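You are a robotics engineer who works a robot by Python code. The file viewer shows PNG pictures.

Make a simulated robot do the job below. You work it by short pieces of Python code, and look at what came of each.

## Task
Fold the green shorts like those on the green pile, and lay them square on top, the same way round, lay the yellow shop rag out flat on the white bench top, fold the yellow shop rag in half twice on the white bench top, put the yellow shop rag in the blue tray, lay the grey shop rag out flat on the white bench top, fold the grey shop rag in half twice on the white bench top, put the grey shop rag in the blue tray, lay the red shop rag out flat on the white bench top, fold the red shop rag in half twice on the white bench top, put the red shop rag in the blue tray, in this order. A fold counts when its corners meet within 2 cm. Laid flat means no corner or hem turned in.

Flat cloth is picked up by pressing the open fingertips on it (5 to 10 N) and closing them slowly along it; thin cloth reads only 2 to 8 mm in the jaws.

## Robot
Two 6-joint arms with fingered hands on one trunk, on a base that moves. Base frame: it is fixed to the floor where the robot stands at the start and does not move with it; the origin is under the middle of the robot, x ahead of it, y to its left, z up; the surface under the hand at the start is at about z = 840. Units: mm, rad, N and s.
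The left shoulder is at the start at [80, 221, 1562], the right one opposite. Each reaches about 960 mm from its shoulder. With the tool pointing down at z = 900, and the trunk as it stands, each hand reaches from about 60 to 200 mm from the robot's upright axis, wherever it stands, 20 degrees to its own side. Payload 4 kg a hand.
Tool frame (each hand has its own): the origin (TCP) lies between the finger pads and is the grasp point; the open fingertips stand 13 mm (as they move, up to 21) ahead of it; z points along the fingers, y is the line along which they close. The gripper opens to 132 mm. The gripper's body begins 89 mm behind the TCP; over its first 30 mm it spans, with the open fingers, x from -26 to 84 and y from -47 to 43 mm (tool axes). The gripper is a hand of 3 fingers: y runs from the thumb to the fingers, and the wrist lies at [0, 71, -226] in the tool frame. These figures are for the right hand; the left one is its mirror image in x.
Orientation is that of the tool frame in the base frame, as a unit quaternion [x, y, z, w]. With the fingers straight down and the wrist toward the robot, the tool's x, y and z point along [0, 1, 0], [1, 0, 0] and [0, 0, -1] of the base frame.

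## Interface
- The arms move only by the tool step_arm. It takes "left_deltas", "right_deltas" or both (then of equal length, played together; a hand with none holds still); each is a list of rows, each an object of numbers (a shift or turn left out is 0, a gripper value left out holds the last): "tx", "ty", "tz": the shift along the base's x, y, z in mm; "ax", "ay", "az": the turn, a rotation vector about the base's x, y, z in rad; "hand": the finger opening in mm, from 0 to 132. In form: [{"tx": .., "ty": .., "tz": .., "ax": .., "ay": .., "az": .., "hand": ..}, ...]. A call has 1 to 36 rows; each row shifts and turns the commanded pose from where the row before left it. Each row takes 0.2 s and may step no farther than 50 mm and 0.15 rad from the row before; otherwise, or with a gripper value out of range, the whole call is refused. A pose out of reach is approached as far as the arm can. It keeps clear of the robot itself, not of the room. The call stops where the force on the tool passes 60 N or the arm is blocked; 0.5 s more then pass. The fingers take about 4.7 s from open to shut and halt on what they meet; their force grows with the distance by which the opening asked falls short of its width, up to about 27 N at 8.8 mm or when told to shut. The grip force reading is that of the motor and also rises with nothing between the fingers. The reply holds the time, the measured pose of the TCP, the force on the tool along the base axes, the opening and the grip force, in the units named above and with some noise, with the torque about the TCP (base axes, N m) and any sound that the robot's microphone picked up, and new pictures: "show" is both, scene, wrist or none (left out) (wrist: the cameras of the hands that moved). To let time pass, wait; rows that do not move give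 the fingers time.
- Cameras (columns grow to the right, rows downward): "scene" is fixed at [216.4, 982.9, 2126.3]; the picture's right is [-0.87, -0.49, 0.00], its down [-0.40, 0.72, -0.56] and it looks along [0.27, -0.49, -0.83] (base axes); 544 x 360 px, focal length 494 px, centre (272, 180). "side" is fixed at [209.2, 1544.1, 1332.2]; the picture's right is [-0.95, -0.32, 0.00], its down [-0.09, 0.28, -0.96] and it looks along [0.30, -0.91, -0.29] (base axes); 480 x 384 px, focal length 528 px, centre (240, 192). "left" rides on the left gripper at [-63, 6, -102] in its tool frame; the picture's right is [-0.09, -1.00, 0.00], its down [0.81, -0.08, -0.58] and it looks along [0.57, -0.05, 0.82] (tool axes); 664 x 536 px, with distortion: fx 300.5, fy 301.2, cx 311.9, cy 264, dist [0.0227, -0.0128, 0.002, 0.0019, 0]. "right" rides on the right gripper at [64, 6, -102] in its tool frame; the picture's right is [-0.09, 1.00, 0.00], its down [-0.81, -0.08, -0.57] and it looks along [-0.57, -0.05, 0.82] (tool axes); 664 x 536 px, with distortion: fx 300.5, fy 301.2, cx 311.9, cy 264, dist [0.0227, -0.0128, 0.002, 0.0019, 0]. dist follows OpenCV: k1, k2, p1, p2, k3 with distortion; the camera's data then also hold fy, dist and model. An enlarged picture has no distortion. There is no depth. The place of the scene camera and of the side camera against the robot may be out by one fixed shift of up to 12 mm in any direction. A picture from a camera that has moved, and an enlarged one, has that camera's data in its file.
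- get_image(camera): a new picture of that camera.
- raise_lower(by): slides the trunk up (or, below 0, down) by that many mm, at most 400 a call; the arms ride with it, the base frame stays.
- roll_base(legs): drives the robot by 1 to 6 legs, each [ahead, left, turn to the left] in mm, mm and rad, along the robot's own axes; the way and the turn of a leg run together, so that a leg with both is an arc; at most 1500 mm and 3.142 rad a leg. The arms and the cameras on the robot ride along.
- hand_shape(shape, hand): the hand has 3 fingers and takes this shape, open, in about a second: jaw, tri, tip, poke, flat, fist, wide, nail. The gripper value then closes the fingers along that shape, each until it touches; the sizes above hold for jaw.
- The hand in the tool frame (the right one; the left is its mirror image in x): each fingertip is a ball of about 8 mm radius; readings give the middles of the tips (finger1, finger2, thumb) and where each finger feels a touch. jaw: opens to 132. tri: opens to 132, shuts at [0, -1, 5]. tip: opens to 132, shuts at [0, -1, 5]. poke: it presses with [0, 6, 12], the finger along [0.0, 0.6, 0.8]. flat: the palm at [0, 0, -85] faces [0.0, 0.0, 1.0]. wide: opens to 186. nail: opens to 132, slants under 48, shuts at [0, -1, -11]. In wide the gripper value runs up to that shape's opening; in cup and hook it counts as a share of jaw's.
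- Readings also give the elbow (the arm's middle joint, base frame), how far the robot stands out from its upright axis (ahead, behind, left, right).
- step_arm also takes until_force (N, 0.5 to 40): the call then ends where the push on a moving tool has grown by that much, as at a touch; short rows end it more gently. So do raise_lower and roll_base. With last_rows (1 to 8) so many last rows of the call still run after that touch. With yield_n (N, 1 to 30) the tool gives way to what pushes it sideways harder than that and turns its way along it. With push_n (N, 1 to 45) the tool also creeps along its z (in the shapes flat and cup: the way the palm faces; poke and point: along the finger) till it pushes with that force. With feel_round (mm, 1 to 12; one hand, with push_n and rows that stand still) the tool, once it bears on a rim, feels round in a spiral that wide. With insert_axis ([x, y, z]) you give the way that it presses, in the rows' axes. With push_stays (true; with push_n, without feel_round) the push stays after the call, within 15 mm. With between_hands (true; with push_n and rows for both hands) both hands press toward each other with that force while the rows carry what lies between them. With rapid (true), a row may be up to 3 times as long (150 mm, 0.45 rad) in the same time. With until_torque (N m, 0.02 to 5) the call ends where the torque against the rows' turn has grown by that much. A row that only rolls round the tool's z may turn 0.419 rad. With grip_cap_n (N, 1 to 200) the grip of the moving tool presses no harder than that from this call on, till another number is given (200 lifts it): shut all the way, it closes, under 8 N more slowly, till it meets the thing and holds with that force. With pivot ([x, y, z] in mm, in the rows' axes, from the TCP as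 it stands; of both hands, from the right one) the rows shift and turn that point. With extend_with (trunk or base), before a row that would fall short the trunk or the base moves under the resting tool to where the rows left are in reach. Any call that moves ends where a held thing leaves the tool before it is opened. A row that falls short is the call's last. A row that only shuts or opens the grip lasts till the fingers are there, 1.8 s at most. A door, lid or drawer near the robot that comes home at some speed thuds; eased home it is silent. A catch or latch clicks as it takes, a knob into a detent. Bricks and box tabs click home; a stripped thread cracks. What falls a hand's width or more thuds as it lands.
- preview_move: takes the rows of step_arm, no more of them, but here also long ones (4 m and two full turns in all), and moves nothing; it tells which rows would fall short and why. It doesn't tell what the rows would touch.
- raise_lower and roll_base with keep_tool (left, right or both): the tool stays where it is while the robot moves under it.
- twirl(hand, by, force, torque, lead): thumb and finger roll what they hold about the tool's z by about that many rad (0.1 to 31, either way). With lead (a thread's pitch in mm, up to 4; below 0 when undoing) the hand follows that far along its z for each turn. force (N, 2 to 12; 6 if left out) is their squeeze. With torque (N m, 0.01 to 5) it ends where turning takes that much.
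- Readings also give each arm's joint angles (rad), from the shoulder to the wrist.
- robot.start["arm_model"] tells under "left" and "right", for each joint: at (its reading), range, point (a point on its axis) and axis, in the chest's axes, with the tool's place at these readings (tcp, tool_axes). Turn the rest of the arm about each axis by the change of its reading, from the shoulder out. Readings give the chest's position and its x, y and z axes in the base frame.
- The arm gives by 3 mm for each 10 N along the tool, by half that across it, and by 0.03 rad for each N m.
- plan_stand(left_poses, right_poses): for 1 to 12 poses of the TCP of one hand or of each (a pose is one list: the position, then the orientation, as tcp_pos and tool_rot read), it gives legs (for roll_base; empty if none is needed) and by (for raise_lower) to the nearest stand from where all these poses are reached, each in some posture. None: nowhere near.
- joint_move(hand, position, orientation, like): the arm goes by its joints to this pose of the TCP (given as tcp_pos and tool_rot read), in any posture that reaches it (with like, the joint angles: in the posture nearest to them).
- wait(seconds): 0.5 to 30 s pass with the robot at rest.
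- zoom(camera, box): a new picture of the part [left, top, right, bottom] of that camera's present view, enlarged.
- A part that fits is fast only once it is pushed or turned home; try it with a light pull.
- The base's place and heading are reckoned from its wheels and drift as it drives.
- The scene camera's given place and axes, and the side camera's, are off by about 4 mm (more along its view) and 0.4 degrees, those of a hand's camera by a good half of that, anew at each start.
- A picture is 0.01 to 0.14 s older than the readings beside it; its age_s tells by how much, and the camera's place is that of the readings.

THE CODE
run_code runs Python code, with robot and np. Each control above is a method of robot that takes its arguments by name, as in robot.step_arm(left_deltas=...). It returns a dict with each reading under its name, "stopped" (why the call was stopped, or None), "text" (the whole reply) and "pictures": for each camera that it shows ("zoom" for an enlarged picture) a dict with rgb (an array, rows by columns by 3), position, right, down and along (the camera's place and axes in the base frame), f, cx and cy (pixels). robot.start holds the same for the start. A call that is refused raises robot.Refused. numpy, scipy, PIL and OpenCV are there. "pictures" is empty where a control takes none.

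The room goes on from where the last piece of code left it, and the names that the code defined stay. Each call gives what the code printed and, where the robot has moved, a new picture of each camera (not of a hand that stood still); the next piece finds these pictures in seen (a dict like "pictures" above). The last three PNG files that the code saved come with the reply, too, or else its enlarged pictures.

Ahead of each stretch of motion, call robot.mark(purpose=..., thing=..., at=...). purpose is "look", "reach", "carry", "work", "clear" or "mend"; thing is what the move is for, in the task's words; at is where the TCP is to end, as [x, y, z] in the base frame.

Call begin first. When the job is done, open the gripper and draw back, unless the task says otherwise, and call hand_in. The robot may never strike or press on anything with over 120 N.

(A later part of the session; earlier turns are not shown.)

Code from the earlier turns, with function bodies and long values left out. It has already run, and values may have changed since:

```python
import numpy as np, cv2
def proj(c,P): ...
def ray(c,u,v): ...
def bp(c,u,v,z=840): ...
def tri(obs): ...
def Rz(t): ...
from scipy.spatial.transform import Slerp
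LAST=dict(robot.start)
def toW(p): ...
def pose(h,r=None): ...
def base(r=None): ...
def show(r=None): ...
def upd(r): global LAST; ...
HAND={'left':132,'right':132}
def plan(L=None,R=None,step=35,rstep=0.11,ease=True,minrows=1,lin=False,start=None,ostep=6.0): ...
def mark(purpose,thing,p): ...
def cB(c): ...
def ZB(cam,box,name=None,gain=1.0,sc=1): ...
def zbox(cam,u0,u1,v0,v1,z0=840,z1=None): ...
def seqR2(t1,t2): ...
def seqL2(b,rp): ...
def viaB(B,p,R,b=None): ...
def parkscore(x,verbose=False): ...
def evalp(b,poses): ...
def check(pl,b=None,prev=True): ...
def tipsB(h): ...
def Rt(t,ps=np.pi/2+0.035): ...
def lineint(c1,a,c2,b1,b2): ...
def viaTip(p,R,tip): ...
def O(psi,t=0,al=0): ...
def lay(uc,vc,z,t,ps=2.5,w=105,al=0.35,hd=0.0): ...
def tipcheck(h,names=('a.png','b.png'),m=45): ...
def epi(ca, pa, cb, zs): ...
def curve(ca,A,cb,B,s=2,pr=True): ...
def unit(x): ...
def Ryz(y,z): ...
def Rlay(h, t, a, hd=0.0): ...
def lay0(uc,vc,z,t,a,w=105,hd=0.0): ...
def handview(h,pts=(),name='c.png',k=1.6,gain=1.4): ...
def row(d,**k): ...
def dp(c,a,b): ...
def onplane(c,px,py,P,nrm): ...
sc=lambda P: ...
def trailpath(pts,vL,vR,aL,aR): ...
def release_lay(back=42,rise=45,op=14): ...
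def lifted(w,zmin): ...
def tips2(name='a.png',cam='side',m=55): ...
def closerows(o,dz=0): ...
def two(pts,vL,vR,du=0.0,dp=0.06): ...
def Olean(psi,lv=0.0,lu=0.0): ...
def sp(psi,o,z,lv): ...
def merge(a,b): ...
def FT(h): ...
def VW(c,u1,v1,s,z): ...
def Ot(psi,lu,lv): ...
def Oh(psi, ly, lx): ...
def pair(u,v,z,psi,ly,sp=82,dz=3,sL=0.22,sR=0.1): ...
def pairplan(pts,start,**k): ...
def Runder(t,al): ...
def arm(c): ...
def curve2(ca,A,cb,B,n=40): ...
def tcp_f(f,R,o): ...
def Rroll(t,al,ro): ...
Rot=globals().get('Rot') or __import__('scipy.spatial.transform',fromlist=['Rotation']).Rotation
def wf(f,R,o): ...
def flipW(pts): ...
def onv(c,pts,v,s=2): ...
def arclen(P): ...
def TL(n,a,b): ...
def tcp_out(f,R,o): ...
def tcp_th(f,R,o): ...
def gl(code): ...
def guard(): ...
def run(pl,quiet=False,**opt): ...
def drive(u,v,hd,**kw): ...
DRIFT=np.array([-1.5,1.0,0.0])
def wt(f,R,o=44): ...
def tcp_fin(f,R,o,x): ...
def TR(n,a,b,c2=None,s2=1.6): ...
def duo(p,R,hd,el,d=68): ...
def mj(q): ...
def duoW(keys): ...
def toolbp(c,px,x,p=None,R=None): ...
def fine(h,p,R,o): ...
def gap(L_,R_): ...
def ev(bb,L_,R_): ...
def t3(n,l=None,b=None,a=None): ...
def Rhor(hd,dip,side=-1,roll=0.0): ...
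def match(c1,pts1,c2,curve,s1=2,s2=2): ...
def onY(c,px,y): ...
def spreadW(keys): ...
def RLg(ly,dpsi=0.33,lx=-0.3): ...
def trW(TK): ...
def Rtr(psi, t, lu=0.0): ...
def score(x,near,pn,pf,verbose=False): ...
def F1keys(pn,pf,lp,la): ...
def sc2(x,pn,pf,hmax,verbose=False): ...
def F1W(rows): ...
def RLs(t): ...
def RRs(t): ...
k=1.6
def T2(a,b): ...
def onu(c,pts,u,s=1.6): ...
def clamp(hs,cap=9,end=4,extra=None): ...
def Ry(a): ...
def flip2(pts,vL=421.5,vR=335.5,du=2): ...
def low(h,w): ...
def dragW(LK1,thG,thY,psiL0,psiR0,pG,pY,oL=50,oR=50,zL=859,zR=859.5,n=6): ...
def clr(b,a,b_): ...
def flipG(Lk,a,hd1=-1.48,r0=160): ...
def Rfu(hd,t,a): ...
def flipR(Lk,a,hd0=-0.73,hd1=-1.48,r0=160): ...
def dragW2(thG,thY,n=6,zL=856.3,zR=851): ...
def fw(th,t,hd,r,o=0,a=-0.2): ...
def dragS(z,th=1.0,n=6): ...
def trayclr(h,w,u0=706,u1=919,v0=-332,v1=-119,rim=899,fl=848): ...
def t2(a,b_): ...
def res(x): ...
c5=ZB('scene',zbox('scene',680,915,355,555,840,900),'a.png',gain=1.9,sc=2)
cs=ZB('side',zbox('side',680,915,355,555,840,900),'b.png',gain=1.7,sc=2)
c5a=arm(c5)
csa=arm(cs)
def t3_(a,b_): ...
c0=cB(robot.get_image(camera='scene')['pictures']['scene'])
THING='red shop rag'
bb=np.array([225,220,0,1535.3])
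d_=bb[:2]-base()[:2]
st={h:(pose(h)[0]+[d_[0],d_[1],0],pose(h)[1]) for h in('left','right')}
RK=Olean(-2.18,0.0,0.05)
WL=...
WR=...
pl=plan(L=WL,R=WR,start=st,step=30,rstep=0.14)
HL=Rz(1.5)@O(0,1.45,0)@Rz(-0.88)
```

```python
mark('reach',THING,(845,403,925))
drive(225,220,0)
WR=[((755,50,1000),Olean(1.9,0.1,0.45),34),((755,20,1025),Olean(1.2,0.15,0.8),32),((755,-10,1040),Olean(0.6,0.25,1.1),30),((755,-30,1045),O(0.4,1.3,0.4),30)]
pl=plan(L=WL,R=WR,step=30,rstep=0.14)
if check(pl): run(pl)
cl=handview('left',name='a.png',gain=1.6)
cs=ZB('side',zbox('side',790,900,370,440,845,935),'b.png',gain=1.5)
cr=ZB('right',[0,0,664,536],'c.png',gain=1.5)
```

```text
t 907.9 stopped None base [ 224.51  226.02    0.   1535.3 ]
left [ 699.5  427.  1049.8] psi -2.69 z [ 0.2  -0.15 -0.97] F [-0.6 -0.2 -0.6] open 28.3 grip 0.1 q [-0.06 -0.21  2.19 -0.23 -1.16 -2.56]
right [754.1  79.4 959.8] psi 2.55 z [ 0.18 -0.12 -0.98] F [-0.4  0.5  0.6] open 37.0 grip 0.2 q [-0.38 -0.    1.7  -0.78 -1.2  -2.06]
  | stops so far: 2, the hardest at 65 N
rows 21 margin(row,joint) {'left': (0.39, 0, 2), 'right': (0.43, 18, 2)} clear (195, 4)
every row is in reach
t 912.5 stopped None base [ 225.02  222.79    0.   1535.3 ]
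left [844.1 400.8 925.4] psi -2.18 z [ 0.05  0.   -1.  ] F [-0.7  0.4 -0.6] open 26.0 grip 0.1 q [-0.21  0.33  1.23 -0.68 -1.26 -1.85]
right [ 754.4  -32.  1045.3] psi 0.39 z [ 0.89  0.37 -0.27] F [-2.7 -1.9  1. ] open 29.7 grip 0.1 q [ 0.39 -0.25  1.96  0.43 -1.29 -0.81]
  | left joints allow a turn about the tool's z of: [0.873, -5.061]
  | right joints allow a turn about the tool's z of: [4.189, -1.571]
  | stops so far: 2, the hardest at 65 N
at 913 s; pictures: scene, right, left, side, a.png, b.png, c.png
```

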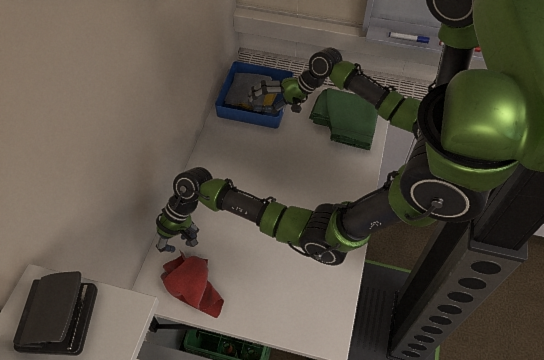

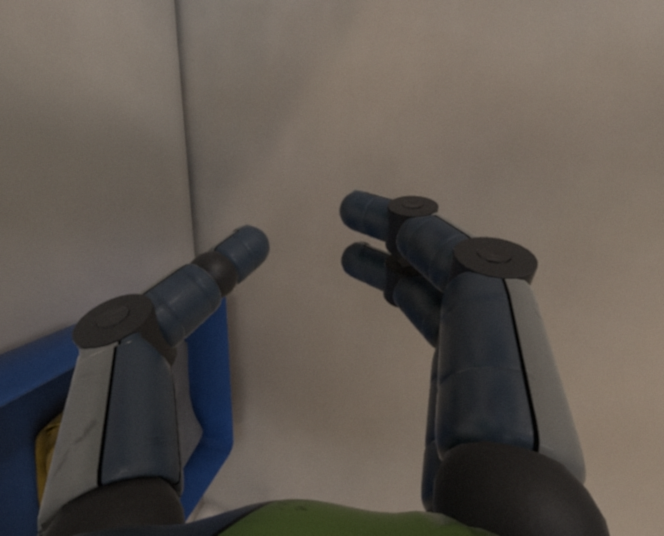

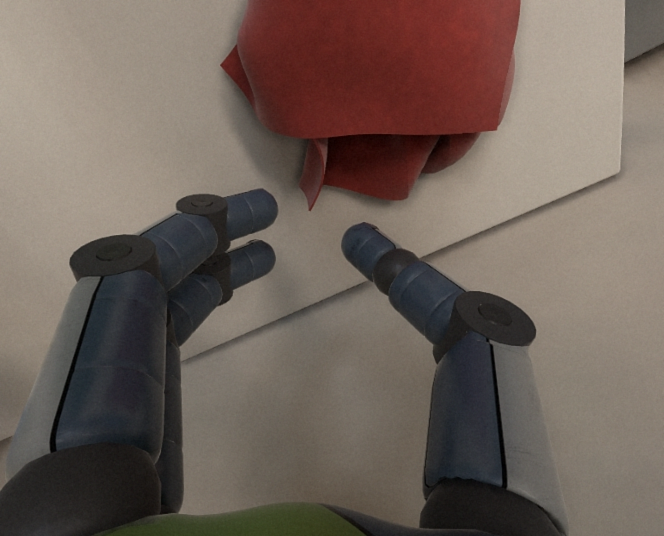

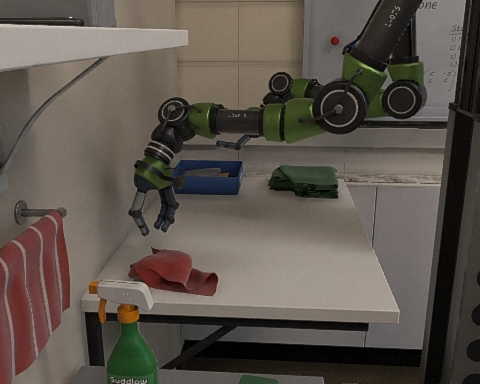

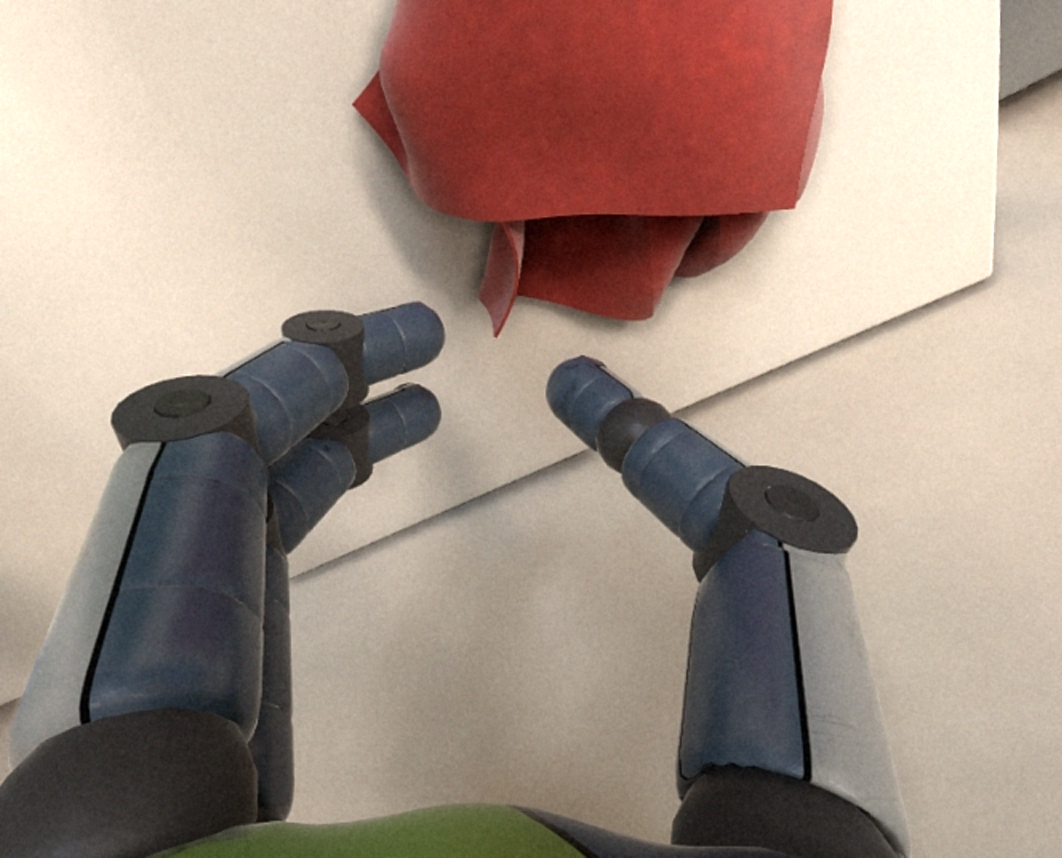

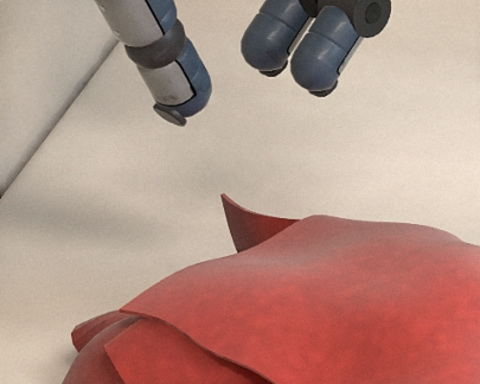

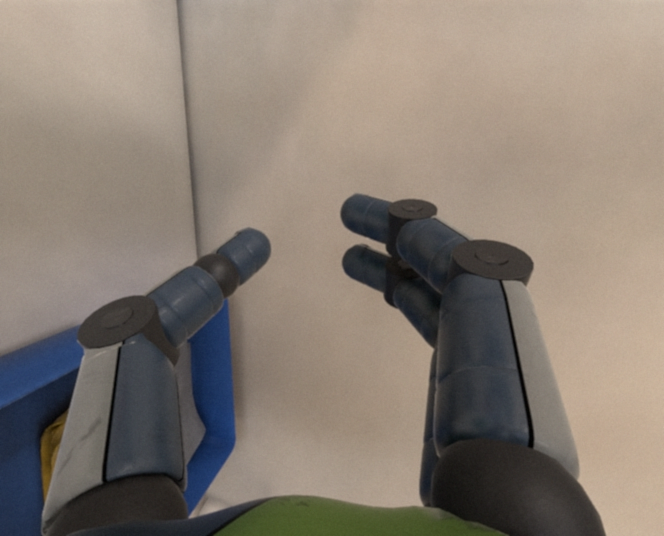

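```python
tb=tipsB('left');print(tb.round(1))
csa=arm(cs)
pix=[(313,66),(267,47),(188,95)]
for i,t_ in enumerate(tb): print(proj(csa,t_).round(0))
def fitoff(c,pts,pix):
    A=np.zeros((3,3));b_=np.zeros(3)
    for P,(x,y) in zip(pts,pix):
        d=ray(c,x,y);M=np.eye(3)-np.outer(d,d);A+=M;b_+=M@(P-c['position'])
    o=np.linalg.solve(A+np.eye(3)*0.05,b_);c2_=dict(c);c2_['position']=c['position']+o;return c2_,o.round(1)
csf,o_=fitoff(csa,tb,pix);print(o_)
print('tip',tri([(csf,222,194),(cl,497/k,335/k)]))
print('top hem',tri([(csf,270,217),(cl,519/k,270/k)]),tri([(csf,300,219),(cl,510/k,228/k)]))
print('low hem',tri([(csf,238,251),(cl,480/k,298/k)]))
print([bp(cl,x/k,y/k,z) for x,y,z in[(500,221,882),(520,296,843),(650,318,850)]])
```

```text
[[822.3 390.5 919.8]
 [842.2 376.5 919.9]
 [856.9 418.3 922.6]]
[320.  73.]
[266.  54.]
[187.  94.]
[-0.7  0.8 -1.2]
tip (array([850.9, 398.3, 880.1]), [1.5, 1.5])
top hem (array([833.5, 415.1, 880.8]), [0.0, 0.0]) (array([822.4, 418.9, 881.9]), [1.2, 1.2])
low hem (array([845.9, 395.7, 859.8]), [3.0, 3.0])
[array([818. , 417.2, 882. ]), array([856.2, 405.9, 843. ]), array([887.4, 446.8, 850. ])]
at 913 s; pictures: none, as the robot has not moved
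```

```python
RK=Olean(-2.28,0.03,0.0)
WL=[((840,405,895),RK,26),((837.5,406.5,868.5),RK,24)]
mark('reach',THING,WL[-1][0])
pl=plan(L=WL,step=14)
if check(pl): run(pl,quiet=True)
cl=ZB('left',[200,130,440,330],'a.png',gain=2.0)
r=upd(robot.step_arm(left_deltas=[{'hand':0}],grip_cap_n=8));HAND['left']=0
r=upd(robot.step_arm(left_deltas=[{},{}]));show();print(LAST['left_fingertips'])
cl=ZB('left',[200,130,440,330],'b.png',gain=2.0)
cs=ZB('side',zbox('side',790,900,370,440,845,935),'c.png',gain=1.5)
```

```text
rows 7 margin(row,joint) {'left': (0.52, 7, 4)} clear (306, 0)
every row is in reach
t 917.2 stopped None base [ 225.12  222.76    0.   1535.3 ]
left [838.3 407.1 868.7] psi -2.28 z [-0.    0.03 -1.  ] F [-0.5 -0.2 -0.6] open 0.0 grip 7.7 q [-0.2   0.37  1.   -0.71 -1.1  -1.84]
right [ 754.6  -32.1 1045. ] psi 0.4 z [ 0.89  0.37 -0.27] F [-2.4 -2.3  1. ] open 29.7 grip 0.0 q [ 0.39 -0.25  1.96  0.42 -1.29 -0.81]
  | left joints allow a turn about the tool's z of: [0.873, -1.047]
  | stops so far: 2, the hardest at 65 N
[[-12.2, 7.3, 6.1], [11.9, 6.3, 6.0], [0.0, -4.5, 6.0]]
at 917 s; pictures: scene, left, side, a.png, b.png, c.png
```

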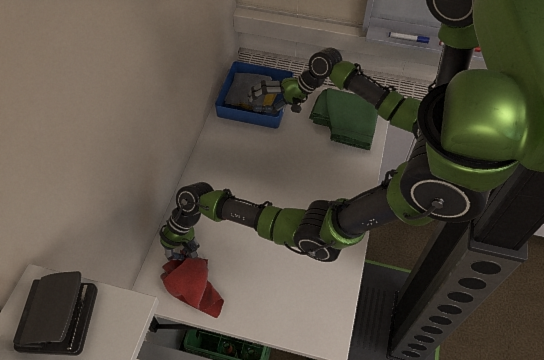

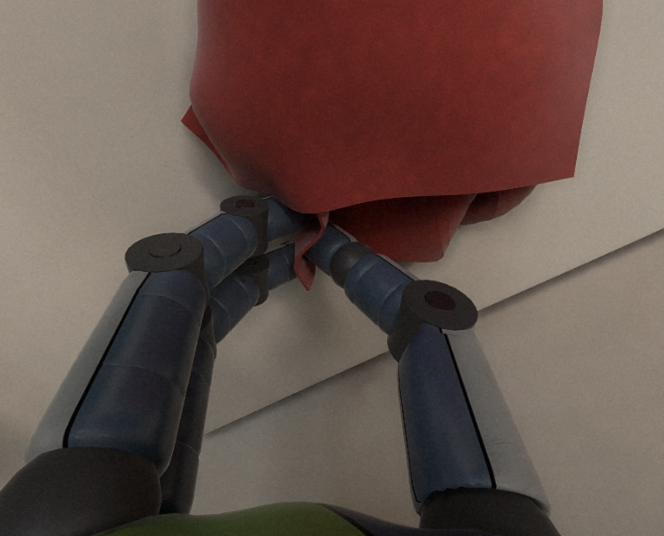

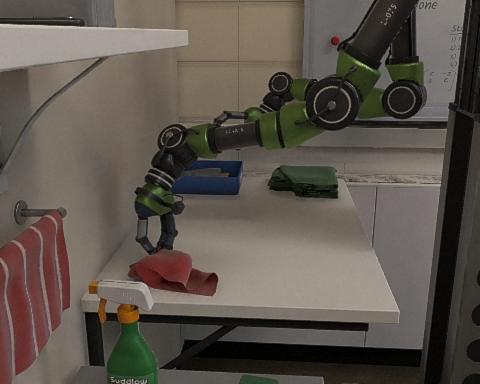

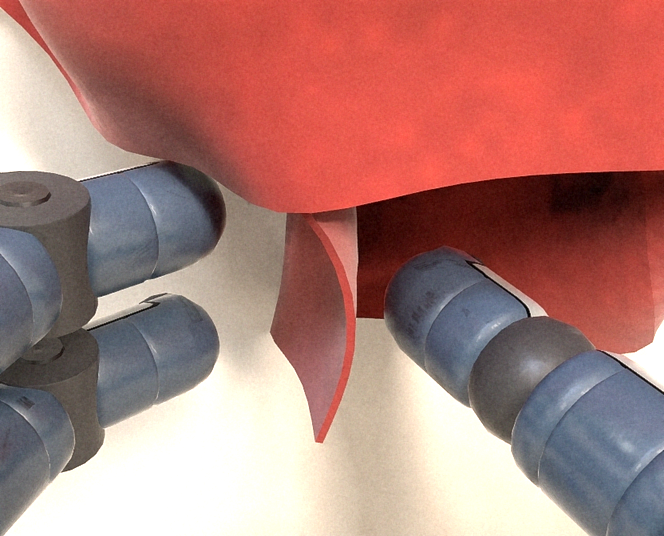

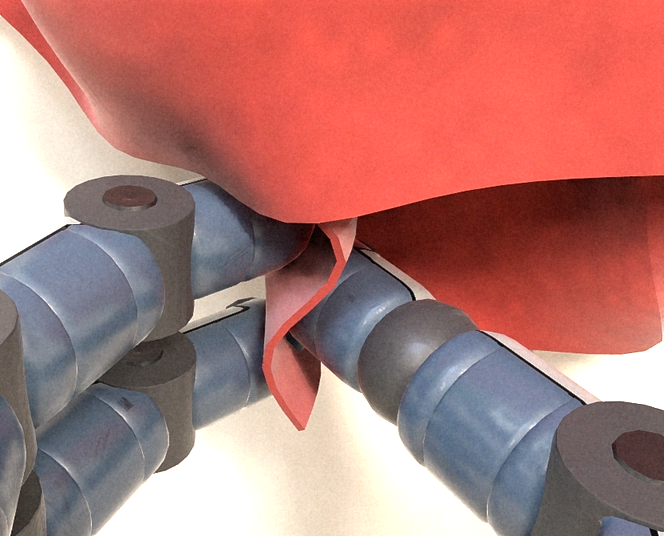

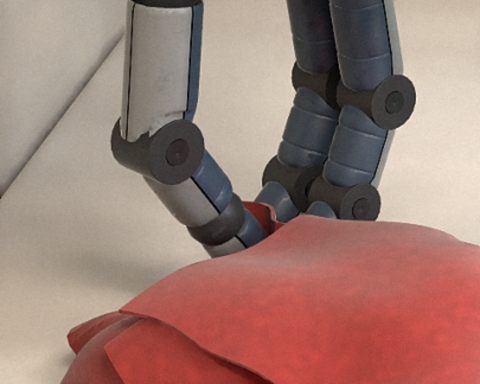

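```python
WL=[((838,390,895),Olean(-2.25,-0.05,0.1),0),((822,355,985),Olean(-1.8,-0.1,0.5),0),((805,325,1090),Olean(-1.1,-0.1,0.9),0),((798,305,1180),Olean(-0.4,0.0,1.15),0),((795,295,1232),O(0.25,1.3,0.25),0)]
mark('work',THING,WL[-1][0])
pl=plan(L=WL,step=28,rstep=0.13)
if check(pl): run(pl)
r=upd(robot.wait(seconds=1.0))
cs=ZB('side',zbox('side',680,920,200,380,850,1260),'a.png',gain=1.5)
c5=ZB('scene',zbox('scene',680,920,180,400,880,1250),'b.png',gain=1.6)
cr=handview('right',name='c.png',gain=1.6)
```

```text
rows 24 margin(row,joint) {'left': (0.17, 19, 4)} clear (240, 20)
every row is in reach
t 922.4 stopped None base [ 224.39  222.33    0.   1535.3 ]
left [ 794.5  294.9 1231.8] psi 0.25 z [ 0.93  0.23 -0.27] F [  0.7   3.8 -10.7] open 0.0 grip 7.7 q [-0.58  0.1   2.19 -0.44 -1.83  0.61]
right [ 754.6  -32.4 1044.9] psi 0.4 z [ 0.89  0.37 -0.27] F [-2.6 -2.   1.4] open 29.7 grip 0.1 q [ 0.39 -0.25  1.96  0.42 -1.29 -0.81]
  | left joints allow a turn about the tool's z of: [3.84, -1.92]
  | stops so far: 2, the hardest at 65 N
at 924 s; pictures: scene, left, side, a.png, b.png, c.png
```

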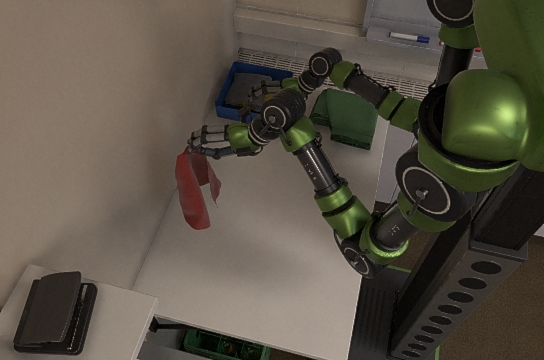

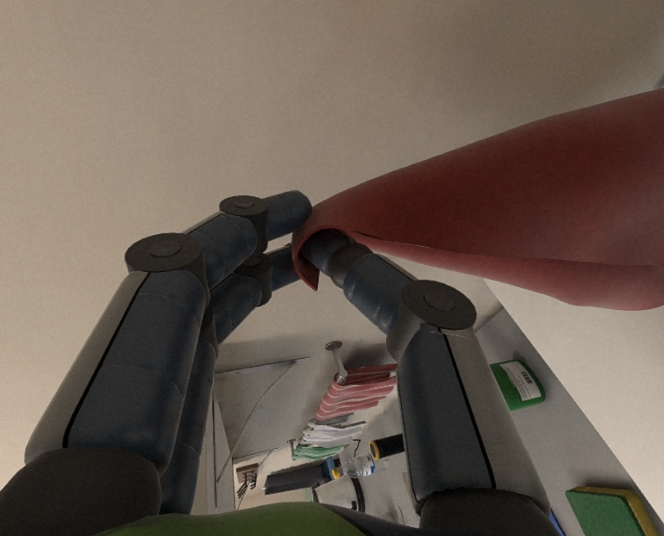

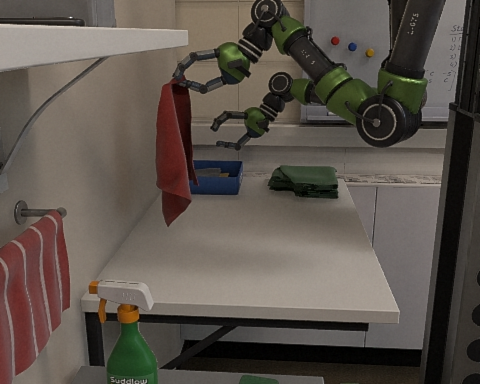

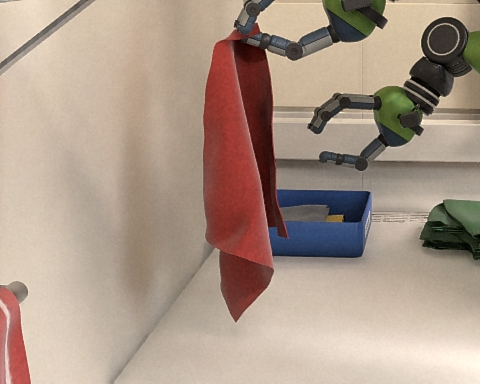

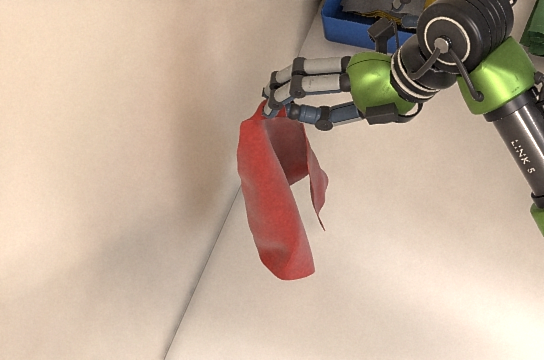

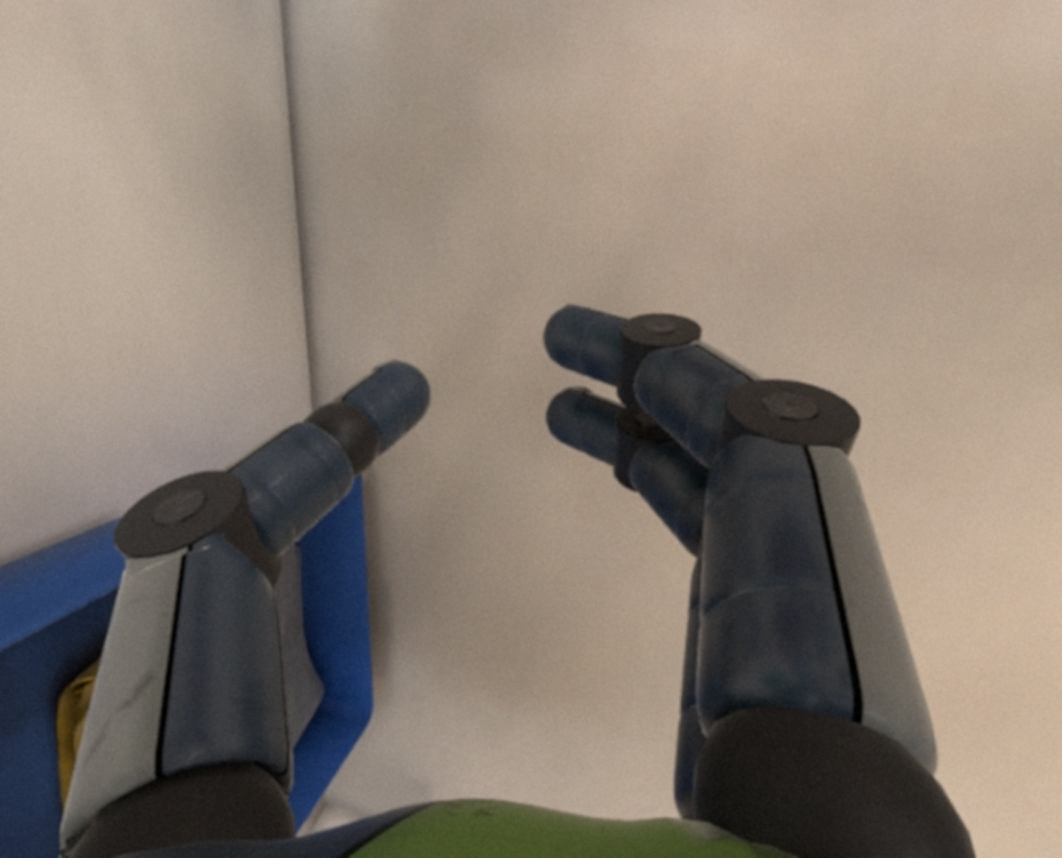

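```python
Kr,e_=tri([(arm(cs),287,238),(arm(c5),324,230)]);print(Kr,e_,tri([(arm(cs),273,268),(arm(c5),314,272)]))
cs=ZB('side',zbox('side',Kr[0]-45,Kr[0]+60,Kr[1]-40,Kr[1]+20,Kr[2]-25,Kr[2]+70),'a.png',gain=1.7)
c5=ZB('scene',zbox('scene',Kr[0]-45,Kr[0]+60,Kr[1]-70,Kr[1]+20,Kr[2]-25,Kr[2]+70),'b.png',gain=1.8)
print(proj(arm(c5),tipsB('left')[2]),proj(arm(cs),tipsB('left')[2]))
```

```text
[761.3 299.  995.6] [3.5, 3.5] (array([765.9, 347.5, 973. ]), [1.4, 1.4])
[ 125.91699669 -100.49324934] [ 115.45585178 -533.7914565 ]
at 927 s; pictures: a.png, b.png
```

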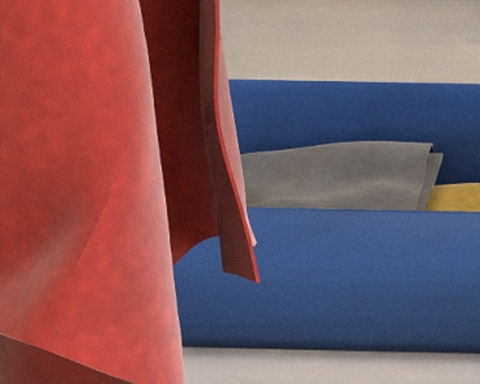

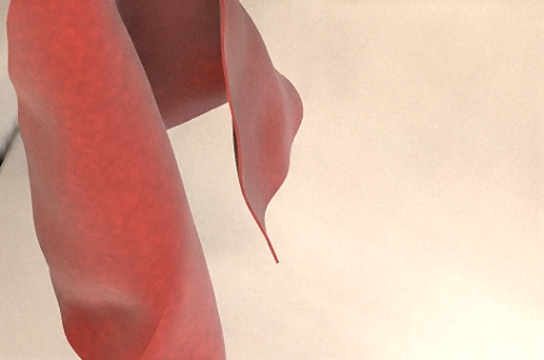

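```python
A_,B_=arm(cs),arm(c5)
print('tip',tri([(A_,259,283),(B_,277,263)]),'bend',tri([(A_,224,272),(B_,265,208)]),'bulge',tri([(A_,256,245),(B_,302,110)]),'up',tri([(A_,216,120),(B_,238,165)]),tri([(A_,216,120),(B_,232,110)]))
b=base();pL,RL_=pose('left')
Rp=((700,60,1000),Rhor(0.0,0.2))
for yaw in(0.8,1.0,1.2,1.4):
  for roll in(0,-0.4,-0.8):
    for t in(1.3,1.5):
        R_=Rz(0.25+yaw)@O(0,t,0)@Rz(roll)
        print(yaw,roll,t,[ev(b,(p_,R_),Rp).split()[0] for p_ in[(800,150,1232),(800,250,1232),(760,200,1232),(830,80,1232)]])
```

```text
tip (array([761.4, 303.2, 993.6]), [0.3, 0.3]) bend (array([776. , 276.1, 988.7]), [0.3, 0.3]) bulge (array([776.3, 220.7, 981.8]), [1.9, 1.9]) up (array([ 777.3,  286.7, 1038.4]), [2.0, 2.0]) (array([ 785.9,  258.2, 1032.1]), [6.1, 6.1])
0.8 0 1.3 ['L-0.03/4', 'L-0.08/4', 'L-0.13/4', 'L0.11/4']
0.8 0 1.5 ['L0.03/4', 'L-0.00/4', 'L-0.07/4', 'L-0.08/2']
0.8 -0.4 1.3 ['L0.18/4', 'L0.14/4', 'L0.08/4', 'L0.32/4']
0.8 -0.4 1.5 ['L0.23/4', 'L0.23/4', 'L0.15/4', 'L0.14/4']
0.8 -0.8 1.3 ['L0.38/4', 'L0.38/4', 'L0.31/4', 'L0.49/4']
0.8 -0.8 1.5 ['L0.44/4', 'L0.46/4', 'L0.38/4', 'L0.29/4']
1.0 0 1.3 ['L-0.03/4', 'L-0.12/4', 'L-0.17/4', 'L-0.23/2']
1.0 0 1.5 ['L0.01/4', 'L-0.07/4', 'L-0.13/4', 'L-0.45/2']
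1.0 -0.4 1.3 ['L0.14/4', 'L0.09/4', 'L0.03/4', 'L-0.03/2']
1.0 -0.4 1.5 ['L0.17/4', 'L0.14/4', 'L0.07/4', 'L-0.25/2']
1.0 -0.8 1.3 ['L0.31/4', 'L0.30/4', 'L0.23/4', 'L0.10/5']
1.0 -0.8 1.5 ['L0.34/4', 'L0.35/4', 'L0.27/4', 'L-0.12/2']
1.2 0 1.3 ['L0.01/4', 'L-0.15/4', 'L-0.20/4', 'L-0.54/4']
1.2 0 1.5 ['L-0.09/4', 'L-0.12/4', 'L-0.17/4', 'L-0.79/4']
1.2 -0.4 1.3 ['L0.12/4', 'L0.04/4', 'L-0.02/4', 'L-0.36/2']
1.2 -0.4 1.5 ['L0.08/4', 'L0.07/4', 'L-0.00/4', 'L-0.61/2']
1.2 -0.8 1.3 ['L0.25/4', 'L0.22/4', 'L0.15/4', 'L-0.27/5']
1.2 -0.8 1.5 ['L0.19/4', 'L0.25/4', 'L0.17/4', 'L-0.51/5']
1.4 0 1.3 ['L-0.13/4', 'L-0.16/4', 'L-0.20/4', 'L-0.81/4']
1.4 0 1.5 ['L-0.39/4', 'L-0.12/4', 'L-0.17/4', 'L-1.08/4']
1.4 -0.4 1.3 ['L0.02/4', 'L-0.00/4', 'L-0.06/4', 'L-0.67/2']
1.4 -0.4 1.5 ['L-0.24/4', 'L0.01/4', 'L-0.05/4', 'L-0.93/4']
1.4 -0.8 1.3 ['L0.09/5', 'L0.15/4', 'L0.08/4', 'L-0.60/5']
1.4 -0.8 1.5 ['L-0.16/5', 'L0.16/4', 'L0.08/4', 'L-0.85/5']
at 927 s; pictures: none, as the robot has not moved
```

```python
show()
```

```text
t 923.5 stopped None base [ 224.31  222.45    0.   1535.3 ]
left [ 794.6  295.  1231.5] psi 0.24 z [ 0.93  0.23 -0.27] F [  2.    3.9 -11. ] open 0.0 grip 8.4 q [-0.58  0.1   2.19 -0.45 -1.82  0.61]
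right [ 754.6  -32.3 1045. ] psi 0.4 z [ 0.89  0.37 -0.27] F [-2.4 -2.1  1.1] open 29.7 grip 0.1 q [ 0.39 -0.25  1.96  0.42 -1.29 -0.81]
  | stops so far: 2, the hardest at 65 N
at 927 s; pictures: none, as the robot has not moved
```

```python
bs=zbox('side',650,900,150,450,860,1270);print(bs)
cs=ZB('side',bs,'a.png',1.3)
bc=zbox('scene',650,900,150,450,860,1270);print(bc)
cc=ZB('scene',bc,'b.png',1.3)
cr=handview('right',pts=[(761,303,993.6),(776,276,989),(766,347,973)],name='c.png')
print(DRIFT)
```

```text
[111, 57, 253, 270]
[119, 85, 274, 291]
[-3.64118699  4.42606671  0.        ]
at 928 s; pictures: a.png, b.png, c.png
```

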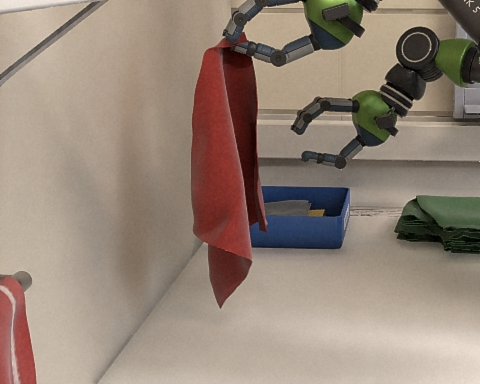

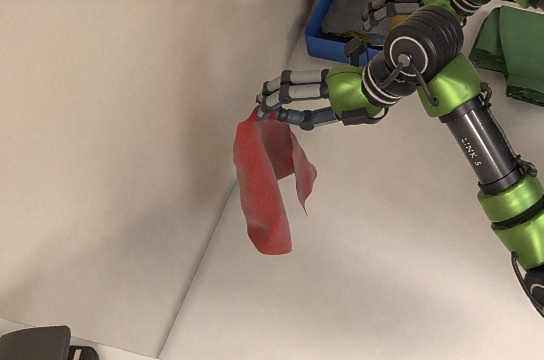

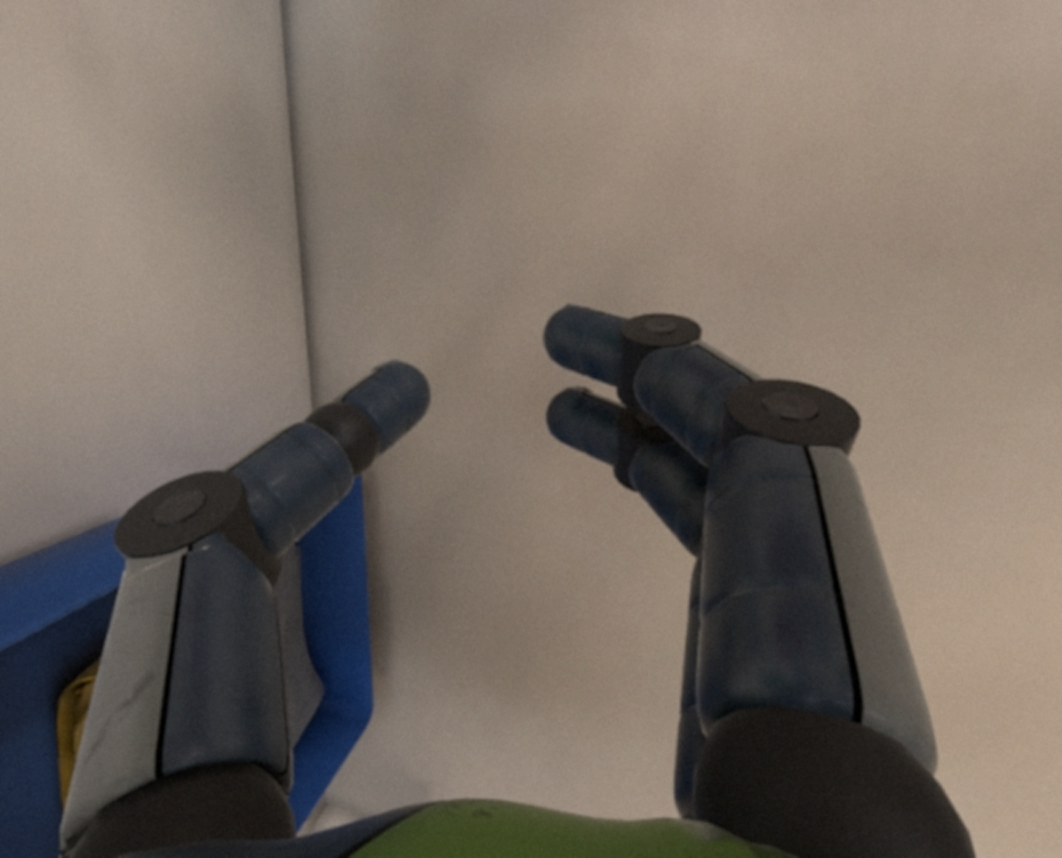

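```python
def caz(R):
    d=R@np.array([-1,0,1.])/np.sqrt(2);y=R[:,1];dn=np.array([0,0,-1.])
    ax=np.cross(d,dn);s=np.linalg.norm(ax);a=np.arctan2(s,d@dn)
    y2=Rot.from_rotvec(ax/s*a).apply(y)
    return np.arctan2(y2[1],y2[0]),np.arcsin(d[2])
pL,RLh=pose('left');pR,RRh=pose('right');b=base()
print(caz(RLh))
a0=caz(RLh)[0]
for hd in(-0.6,-0.3,0,0.3,0.6,0.9):
    print(hd,[ev(b,(pL,RLh),((780,v,1005),Rhor(hd,0.1))).split()[1] for v in(100,160,220,280)])
res=[]
for yaw in np.arange(0.25,1.3,0.2):
  for t in (0.7,0.9,1.1,1.3):
    for roll in (0,-0.3,-0.6,-0.9):
        R_=Rz(yaw)@O(0,t,0)@Rz(roll)
        az,el=caz(R_)
        if az-a0>0.85:
            print(round(yaw,2),t,roll,'daz',round(az-a0,2),'el',round(el,2),[ev(b,((800,v,1232),R_),((770,v-30,1005),Rhor(0.1,0.1))).split()[0] for v in(200,260,320)])
```

```text
(np.float64(-0.36434753677315973), np.float64(-0.1909145344662147))
-0.6 ['R0.38/5', 'R0.30/5', 'R0.29/5', 'R0.32/5']
-0.3 ['R-0.18/3', 'R0.41/3', 'R0.53/5', 'R0.42/5']
0 ['R0.53/1', 'R0.64/3', 'R0.43/3', 'R-0.19/3']
0.3 ['R0.63/4', 'R0.65/1', 'R0.72/1', 'R0.81/3']
0.6 ['R0.48/4', 'R0.64/4', 'R0.81/4', 'R0.93/4']
0.9 ['R0.16/4', 'R0.29/4', 'R0.43/4', 'R0.57/4']
0.25 0.7 -0.6 daz 0.94 el -0.29 ['L-0.05/4', 'L-0.11/4', 'L-0.16/4']
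0.25 0.7 -0.9 daz 1.3 el -0.19 ['L0.13/4', 'L0.08/4', 'L0.02/4']
0.25 0.9 -0.9 daz 1.22 el -0.01 ['L0.30/4', 'L0.25/4', 'L0.21/4']
0.25 1.1 -0.9 daz 1.13 el 0.17 ['L0.46/2', 'L0.36/2', 'L0.29/2']
0.25 1.3 -0.9 daz 1.01 el 0.35 ['L0.47/2', 'L0.37/2', 'L0.29/2']
0.45 0.7 -0.6 daz 1.14 el -0.29 ['L-0.01/4', 'L-0.06/4', 'L-0.11/4']
0.45 0.7 -0.9 daz 1.5 el -0.19 ['L0.18/4', 'L0.13/4', 'L0.08/4']
0.45 0.9 -0.6 daz 1.05 el -0.13 ['L0.12/4', 'L0.08/4', 'L0.05/4']
0.45 0.9 -0.9 daz 1.42 el -0.01 ['L0.32/4', 'L0.28/4', 'L0.25/4']
0.45 1.1 -0.6 daz 0.93 el 0.04 ['L0.28/4', 'L0.26/4', 'L0.25/4']
0.45 1.1 -0.9 daz 1.33 el 0.17 ['L0.49/4', 'L0.43/2', 'L0.33/2']
0.45 1.3 -0.9 daz 1.21 el 0.35 ['L0.57/2', 'L0.45/2', 'L0.35/2']
0.65 0.7 -0.3 daz 1.01 el -0.42 ['L-0.14/4', 'L-0.20/4', 'L-0.25/4']
0.65 0.7 -0.6 daz 1.34 el -0.29 ['L0.03/4', 'L-0.02/4', 'L-0.07/4']
0.65 0.7 -0.9 daz 1.7 el -0.19 ['L0.21/4', 'L0.16/4', 'L0.12/4']
0.65 0.9 -0.3 daz 0.91 el -0.28 ['L-0.05/4', 'L-0.09/4', 'L-0.12/4']
0.65 0.9 -0.6 daz 1.25 el -0.13 ['L0.13/4', 'L0.10/4', 'L0.07/4']
0.65 0.9 -0.9 daz 1.62 el -0.01 ['L0.32/4', 'L0.29/4', 'L0.27/4']
0.65 1.1 -0.6 daz 1.13 el 0.04 ['L0.26/4', 'L0.24/4', 'L0.24/4']
0.65 1.1 -0.9 daz 1.53 el 0.17 ['L0.46/4', 'L0.45/4', 'L0.41/2']
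0.65 1.3 -0.6 daz 1.0 el 0.2 ['L0.40/4', 'L0.41/4', 'L0.43/4']
0.65 1.3 -0.9 daz 1.41 el 0.35 ['L0.60/4', 'L0.56/2', 'L0.44/2']
0.85 0.7 0 daz 0.91 el -0.57 ['L-0.26/4', 'L-0.32/4', 'L-0.37/4']
0.85 0.7 -0.3 daz 1.21 el -0.42 ['L-0.11/4', 'L-0.16/4', 'L-0.21/4']
0.85 0.7 -0.6 daz 1.54 el -0.29 ['L0.06/4', 'L0.01/4', 'L-0.03/4']
0.85 0.7 -0.9 daz 1.9 el -0.19 ['L0.22/4', 'L0.18/4', 'L0.15/4']
0.85 0.9 -0.3 daz 1.11 el -0.28 ['L-0.04/4', 'L-0.08/4', 'L-0.11/4']
0.85 0.9 -0.6 daz 1.45 el -0.13 ['L0.13/4', 'L0.10/4', 'L0.07/4']
0.85 0.9 -0.9 daz 1.82 el -0.01 ['L0.31/4', 'L0.29/4', 'L0.27/4']
0.85 1.1 -0.3 daz 1.0 el -0.13 ['L0.05/4', 'L0.03/4', 'L0.02/4']
0.85 1.1 -0.6 daz 1.33 el 0.04 ['L0.23/4', 'L0.21/4', 'L0.21/4']
0.85 1.1 -0.9 daz 1.73 el 0.17 ['L0.41/4', 'L0.41/4', 'L0.41/4']
0.85 1.3 -0.3 daz 0.87 el 0.01 ['L0.15/4', 'L0.15/4', 'L0.16/4']
0.85 1.3 -0.6 daz 1.2 el 0.2 ['L0.33/4', 'L0.34/4', 'L0.35/4']
0.85 1.3 -0.9 daz 1.61 el 0.35 ['L0.52/4', 'L0.53/4', 'L0.56/2']
1.05 0.7 0 daz 1.11 el -0.57 ['L-0.23/4', 'L-0.29/4', 'L-0.34/4']
1.05 0.7 -0.3 daz 1.41 el -0.42 ['L-0.08/4', 'L-0.13/4', 'L-0.18/4']
1.05 0.7 -0.6 daz 1.74 el -0.29 ['L0.08/4', 'L0.03/4', 'L-0.01/4']
1.05 0.7 -0.9 daz 2.1 el -0.19 ['L0.23/4', 'L0.19/4', 'L0.16/4']
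1.05 0.9 0 daz 1.02 el -0.46 ['L-0.19/4', 'L-0.24/4', 'L-0.27/4']
1.05 0.9 -0.3 daz 1.31 el -0.28 ['L-0.03/4', 'L-0.08/4', 'L-0.11/4']
1.05 0.9 -0.6 daz 1.65 el -0.13 ['L0.13/4', 'L0.09/4', 'L0.07/4']
1.05 0.9 -0.9 daz 2.02 el -0.01 ['L0.29/4', 'L0.27/4', 'L0.25/4']
1.05 1.1 0 daz 0.92 el -0.33 ['L-0.13/4', 'L-0.16/4', 'L-0.18/4']
1.05 1.1 -0.3 daz 1.2 el -0.13 ['L0.03/4', 'L0.00/4', 'L-0.01/4']
1.05 1.1 -0.6 daz 1.53 el 0.04 ['L0.19/4', 'L0.18/4', 'L0.17/4']
1.05 1.1 -0.9 daz 1.93 el 0.17 ['L0.36/4', 'L0.35/4', 'L0.36/4']
1.05 1.3 -0.3 daz 1.07 el 0.01 ['L0.10/4', 'L0.09/4', 'L0.09/4']
1.05 1.3 -0.6 daz 1.4 el 0.2 ['L0.26/4', 'L0.26/4', 'L0.28/4']
1.05 1.3 -0.9 daz 1.81 el 0.35 ['L0.43/4', 'L0.44/4', 'L0.47/4']
1.25 0.7 0 daz 1.31 el -0.57 ['L-0.19/4', 'L-0.26/4', 'L-0.31/4']
1.25 0.7 -0.3 daz 1.61 el -0.42 ['L-0.05/4', 'L-0.11/4', 'L-0.15/4']
1.25 0.7 -0.6 daz 1.94 el -0.29 ['L0.09/4', 'L0.04/4', 'L0.01/4']
1.25 0.7 -0.9 daz 2.3 el -0.19 ['L0.22/4', 'L0.19/4', 'L0.16/4']
1.25 0.9 0 daz 1.22 el -0.46 ['L-0.17/4', 'L-0.23/4', 'L-0.27/4']
1.25 0.9 -0.3 daz 1.51 el -0.28 ['L-0.03/4', 'L-0.07/4', 'L-0.10/4']
1.25 0.9 -0.6 daz 1.85 el -0.13 ['L0.12/4', 'L0.08/4', 'L0.06/4']
1.25 0.9 -0.9 daz 2.22 el -0.01 ['L0.26/4', 'L0.23/4', 'L0.23/4']
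1.25 1.1 0 daz 1.12 el -0.33 ['L-0.14/4', 'L-0.18/4', 'L-0.20/4']
1.25 1.1 -0.3 daz 1.4 el -0.13 ['L0.01/4', 'L-0.02/4', 'L-0.04/4']
1.25 1.1 -0.6 daz 1.73 el 0.04 ['L0.16/4', 'L0.14/4', 'L0.13/4']
1.25 1.1 -0.9 daz 2.13 el 0.17 ['L0.30/4', 'L0.29/4', 'L0.30/4']
1.25 1.3 0 daz 1.0 el -0.19 ['L-0.09/4', 'L-0.13/4', 'L-0.13/4']
1.25 1.3 -0.3 daz 1.27 el 0.01 ['L0.05/4', 'L0.03/4', 'L0.03/4']
1.25 1.3 -0.6 daz 1.6 el 0.2 ['L0.20/4', 'L0.19/4', 'L0.21/4']
1.25 1.3 -0.9 daz 2.01 el 0.35 ['L0.34/4', 'L0.35/4', 'L0.38/4']
at 928 s; pictures: none, as the robot has not moved
```

```python
RH1=Rz(0.65)@O(0,1.15,0)@Rz(-0.8)
print(caz(RH1)[0]-a0)
RHm=Rz(0.45)@O(0,1.25,0)@Rz(-0.5)
Lw=[((792,285,1233),RHm,0),((790,275,1235),RH1,0)]
Rg=Rhor(0.45,0.1)
Rm=Rot.from_matrix(RRh);Rm=Slerp([0,1],Rot.from_matrix([RRh,Rg]))(0.5).as_matrix()
Rw=[((700,70,1025),Rm,28),((655,160,1010),Rg,26)]
pl=plan(L=Lw,R=Rw,step=22,rstep=0.07)
ok=check(pl)
print(gap((np.array(Lw[-1][0],float),Lw[-1][1],0),(np.array(Rw[-1][0],float),Rw[-1][1],26)))
```

```text
1.3591415877500044
rows 25 margin(row,joint) {'left': (0.2, 1, 4), 'right': (0.17, 17, 4)} clear (176, 19)
every row is in reach
(np.float64(191.1), 54, 62)
at 928 s; pictures: scene, side
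```

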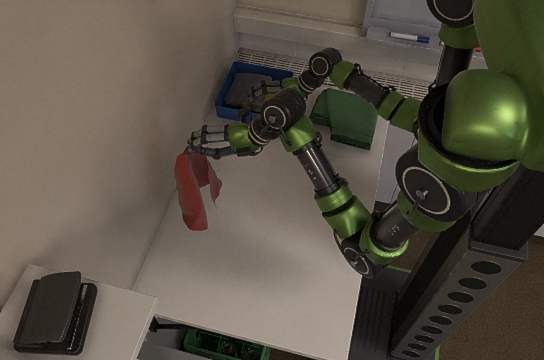

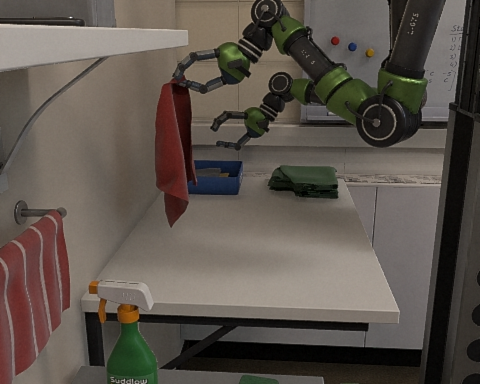

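```python
THING='red shop rag'
mark('reach',THING,(655,160,1010))
run(pl)
robot.wait(seconds=0.6)
bs=zbox('side',650,900,150,400,860,1270)
cs=ZB('side',bs,'a.png',1.3)
bc=zbox('scene',650,900,150,400,860,1270)
cc=ZB('scene',bc,'b.png',1.3)
cr=handview('right',name='c.png')
```

```text
t 933.9 stopped None base [ 224.    222.43    0.   1535.3 ]
left [ 789.9  275.  1235.3] psi 1.85 z [ 0.73  0.55 -0.41] F [  1.7   5.3 -14.6] open 0.0 grip 8.3 q [-0.66  0.19  2.1  -0.39 -1.61  1.67]
right [ 655.3  160.6 1010.3] psi -1.13 z [ 0.9   0.43 -0.1 ] F [-5.3 -3.5  0.7] open 24.8 grip 0.0 q [ 0.01 -0.46  1.69  1.64 -1.15 -0.28]
  | left joints allow a turn about the tool's z of: [0.524, -1.047]
  | right joints allow a turn about the tool's z of: [1.222, -4.363]
  | stops so far: 2, the hardest at 65 N
at 935 s; pictures: scene, right, left, side, a.png, b.png, c.png
```

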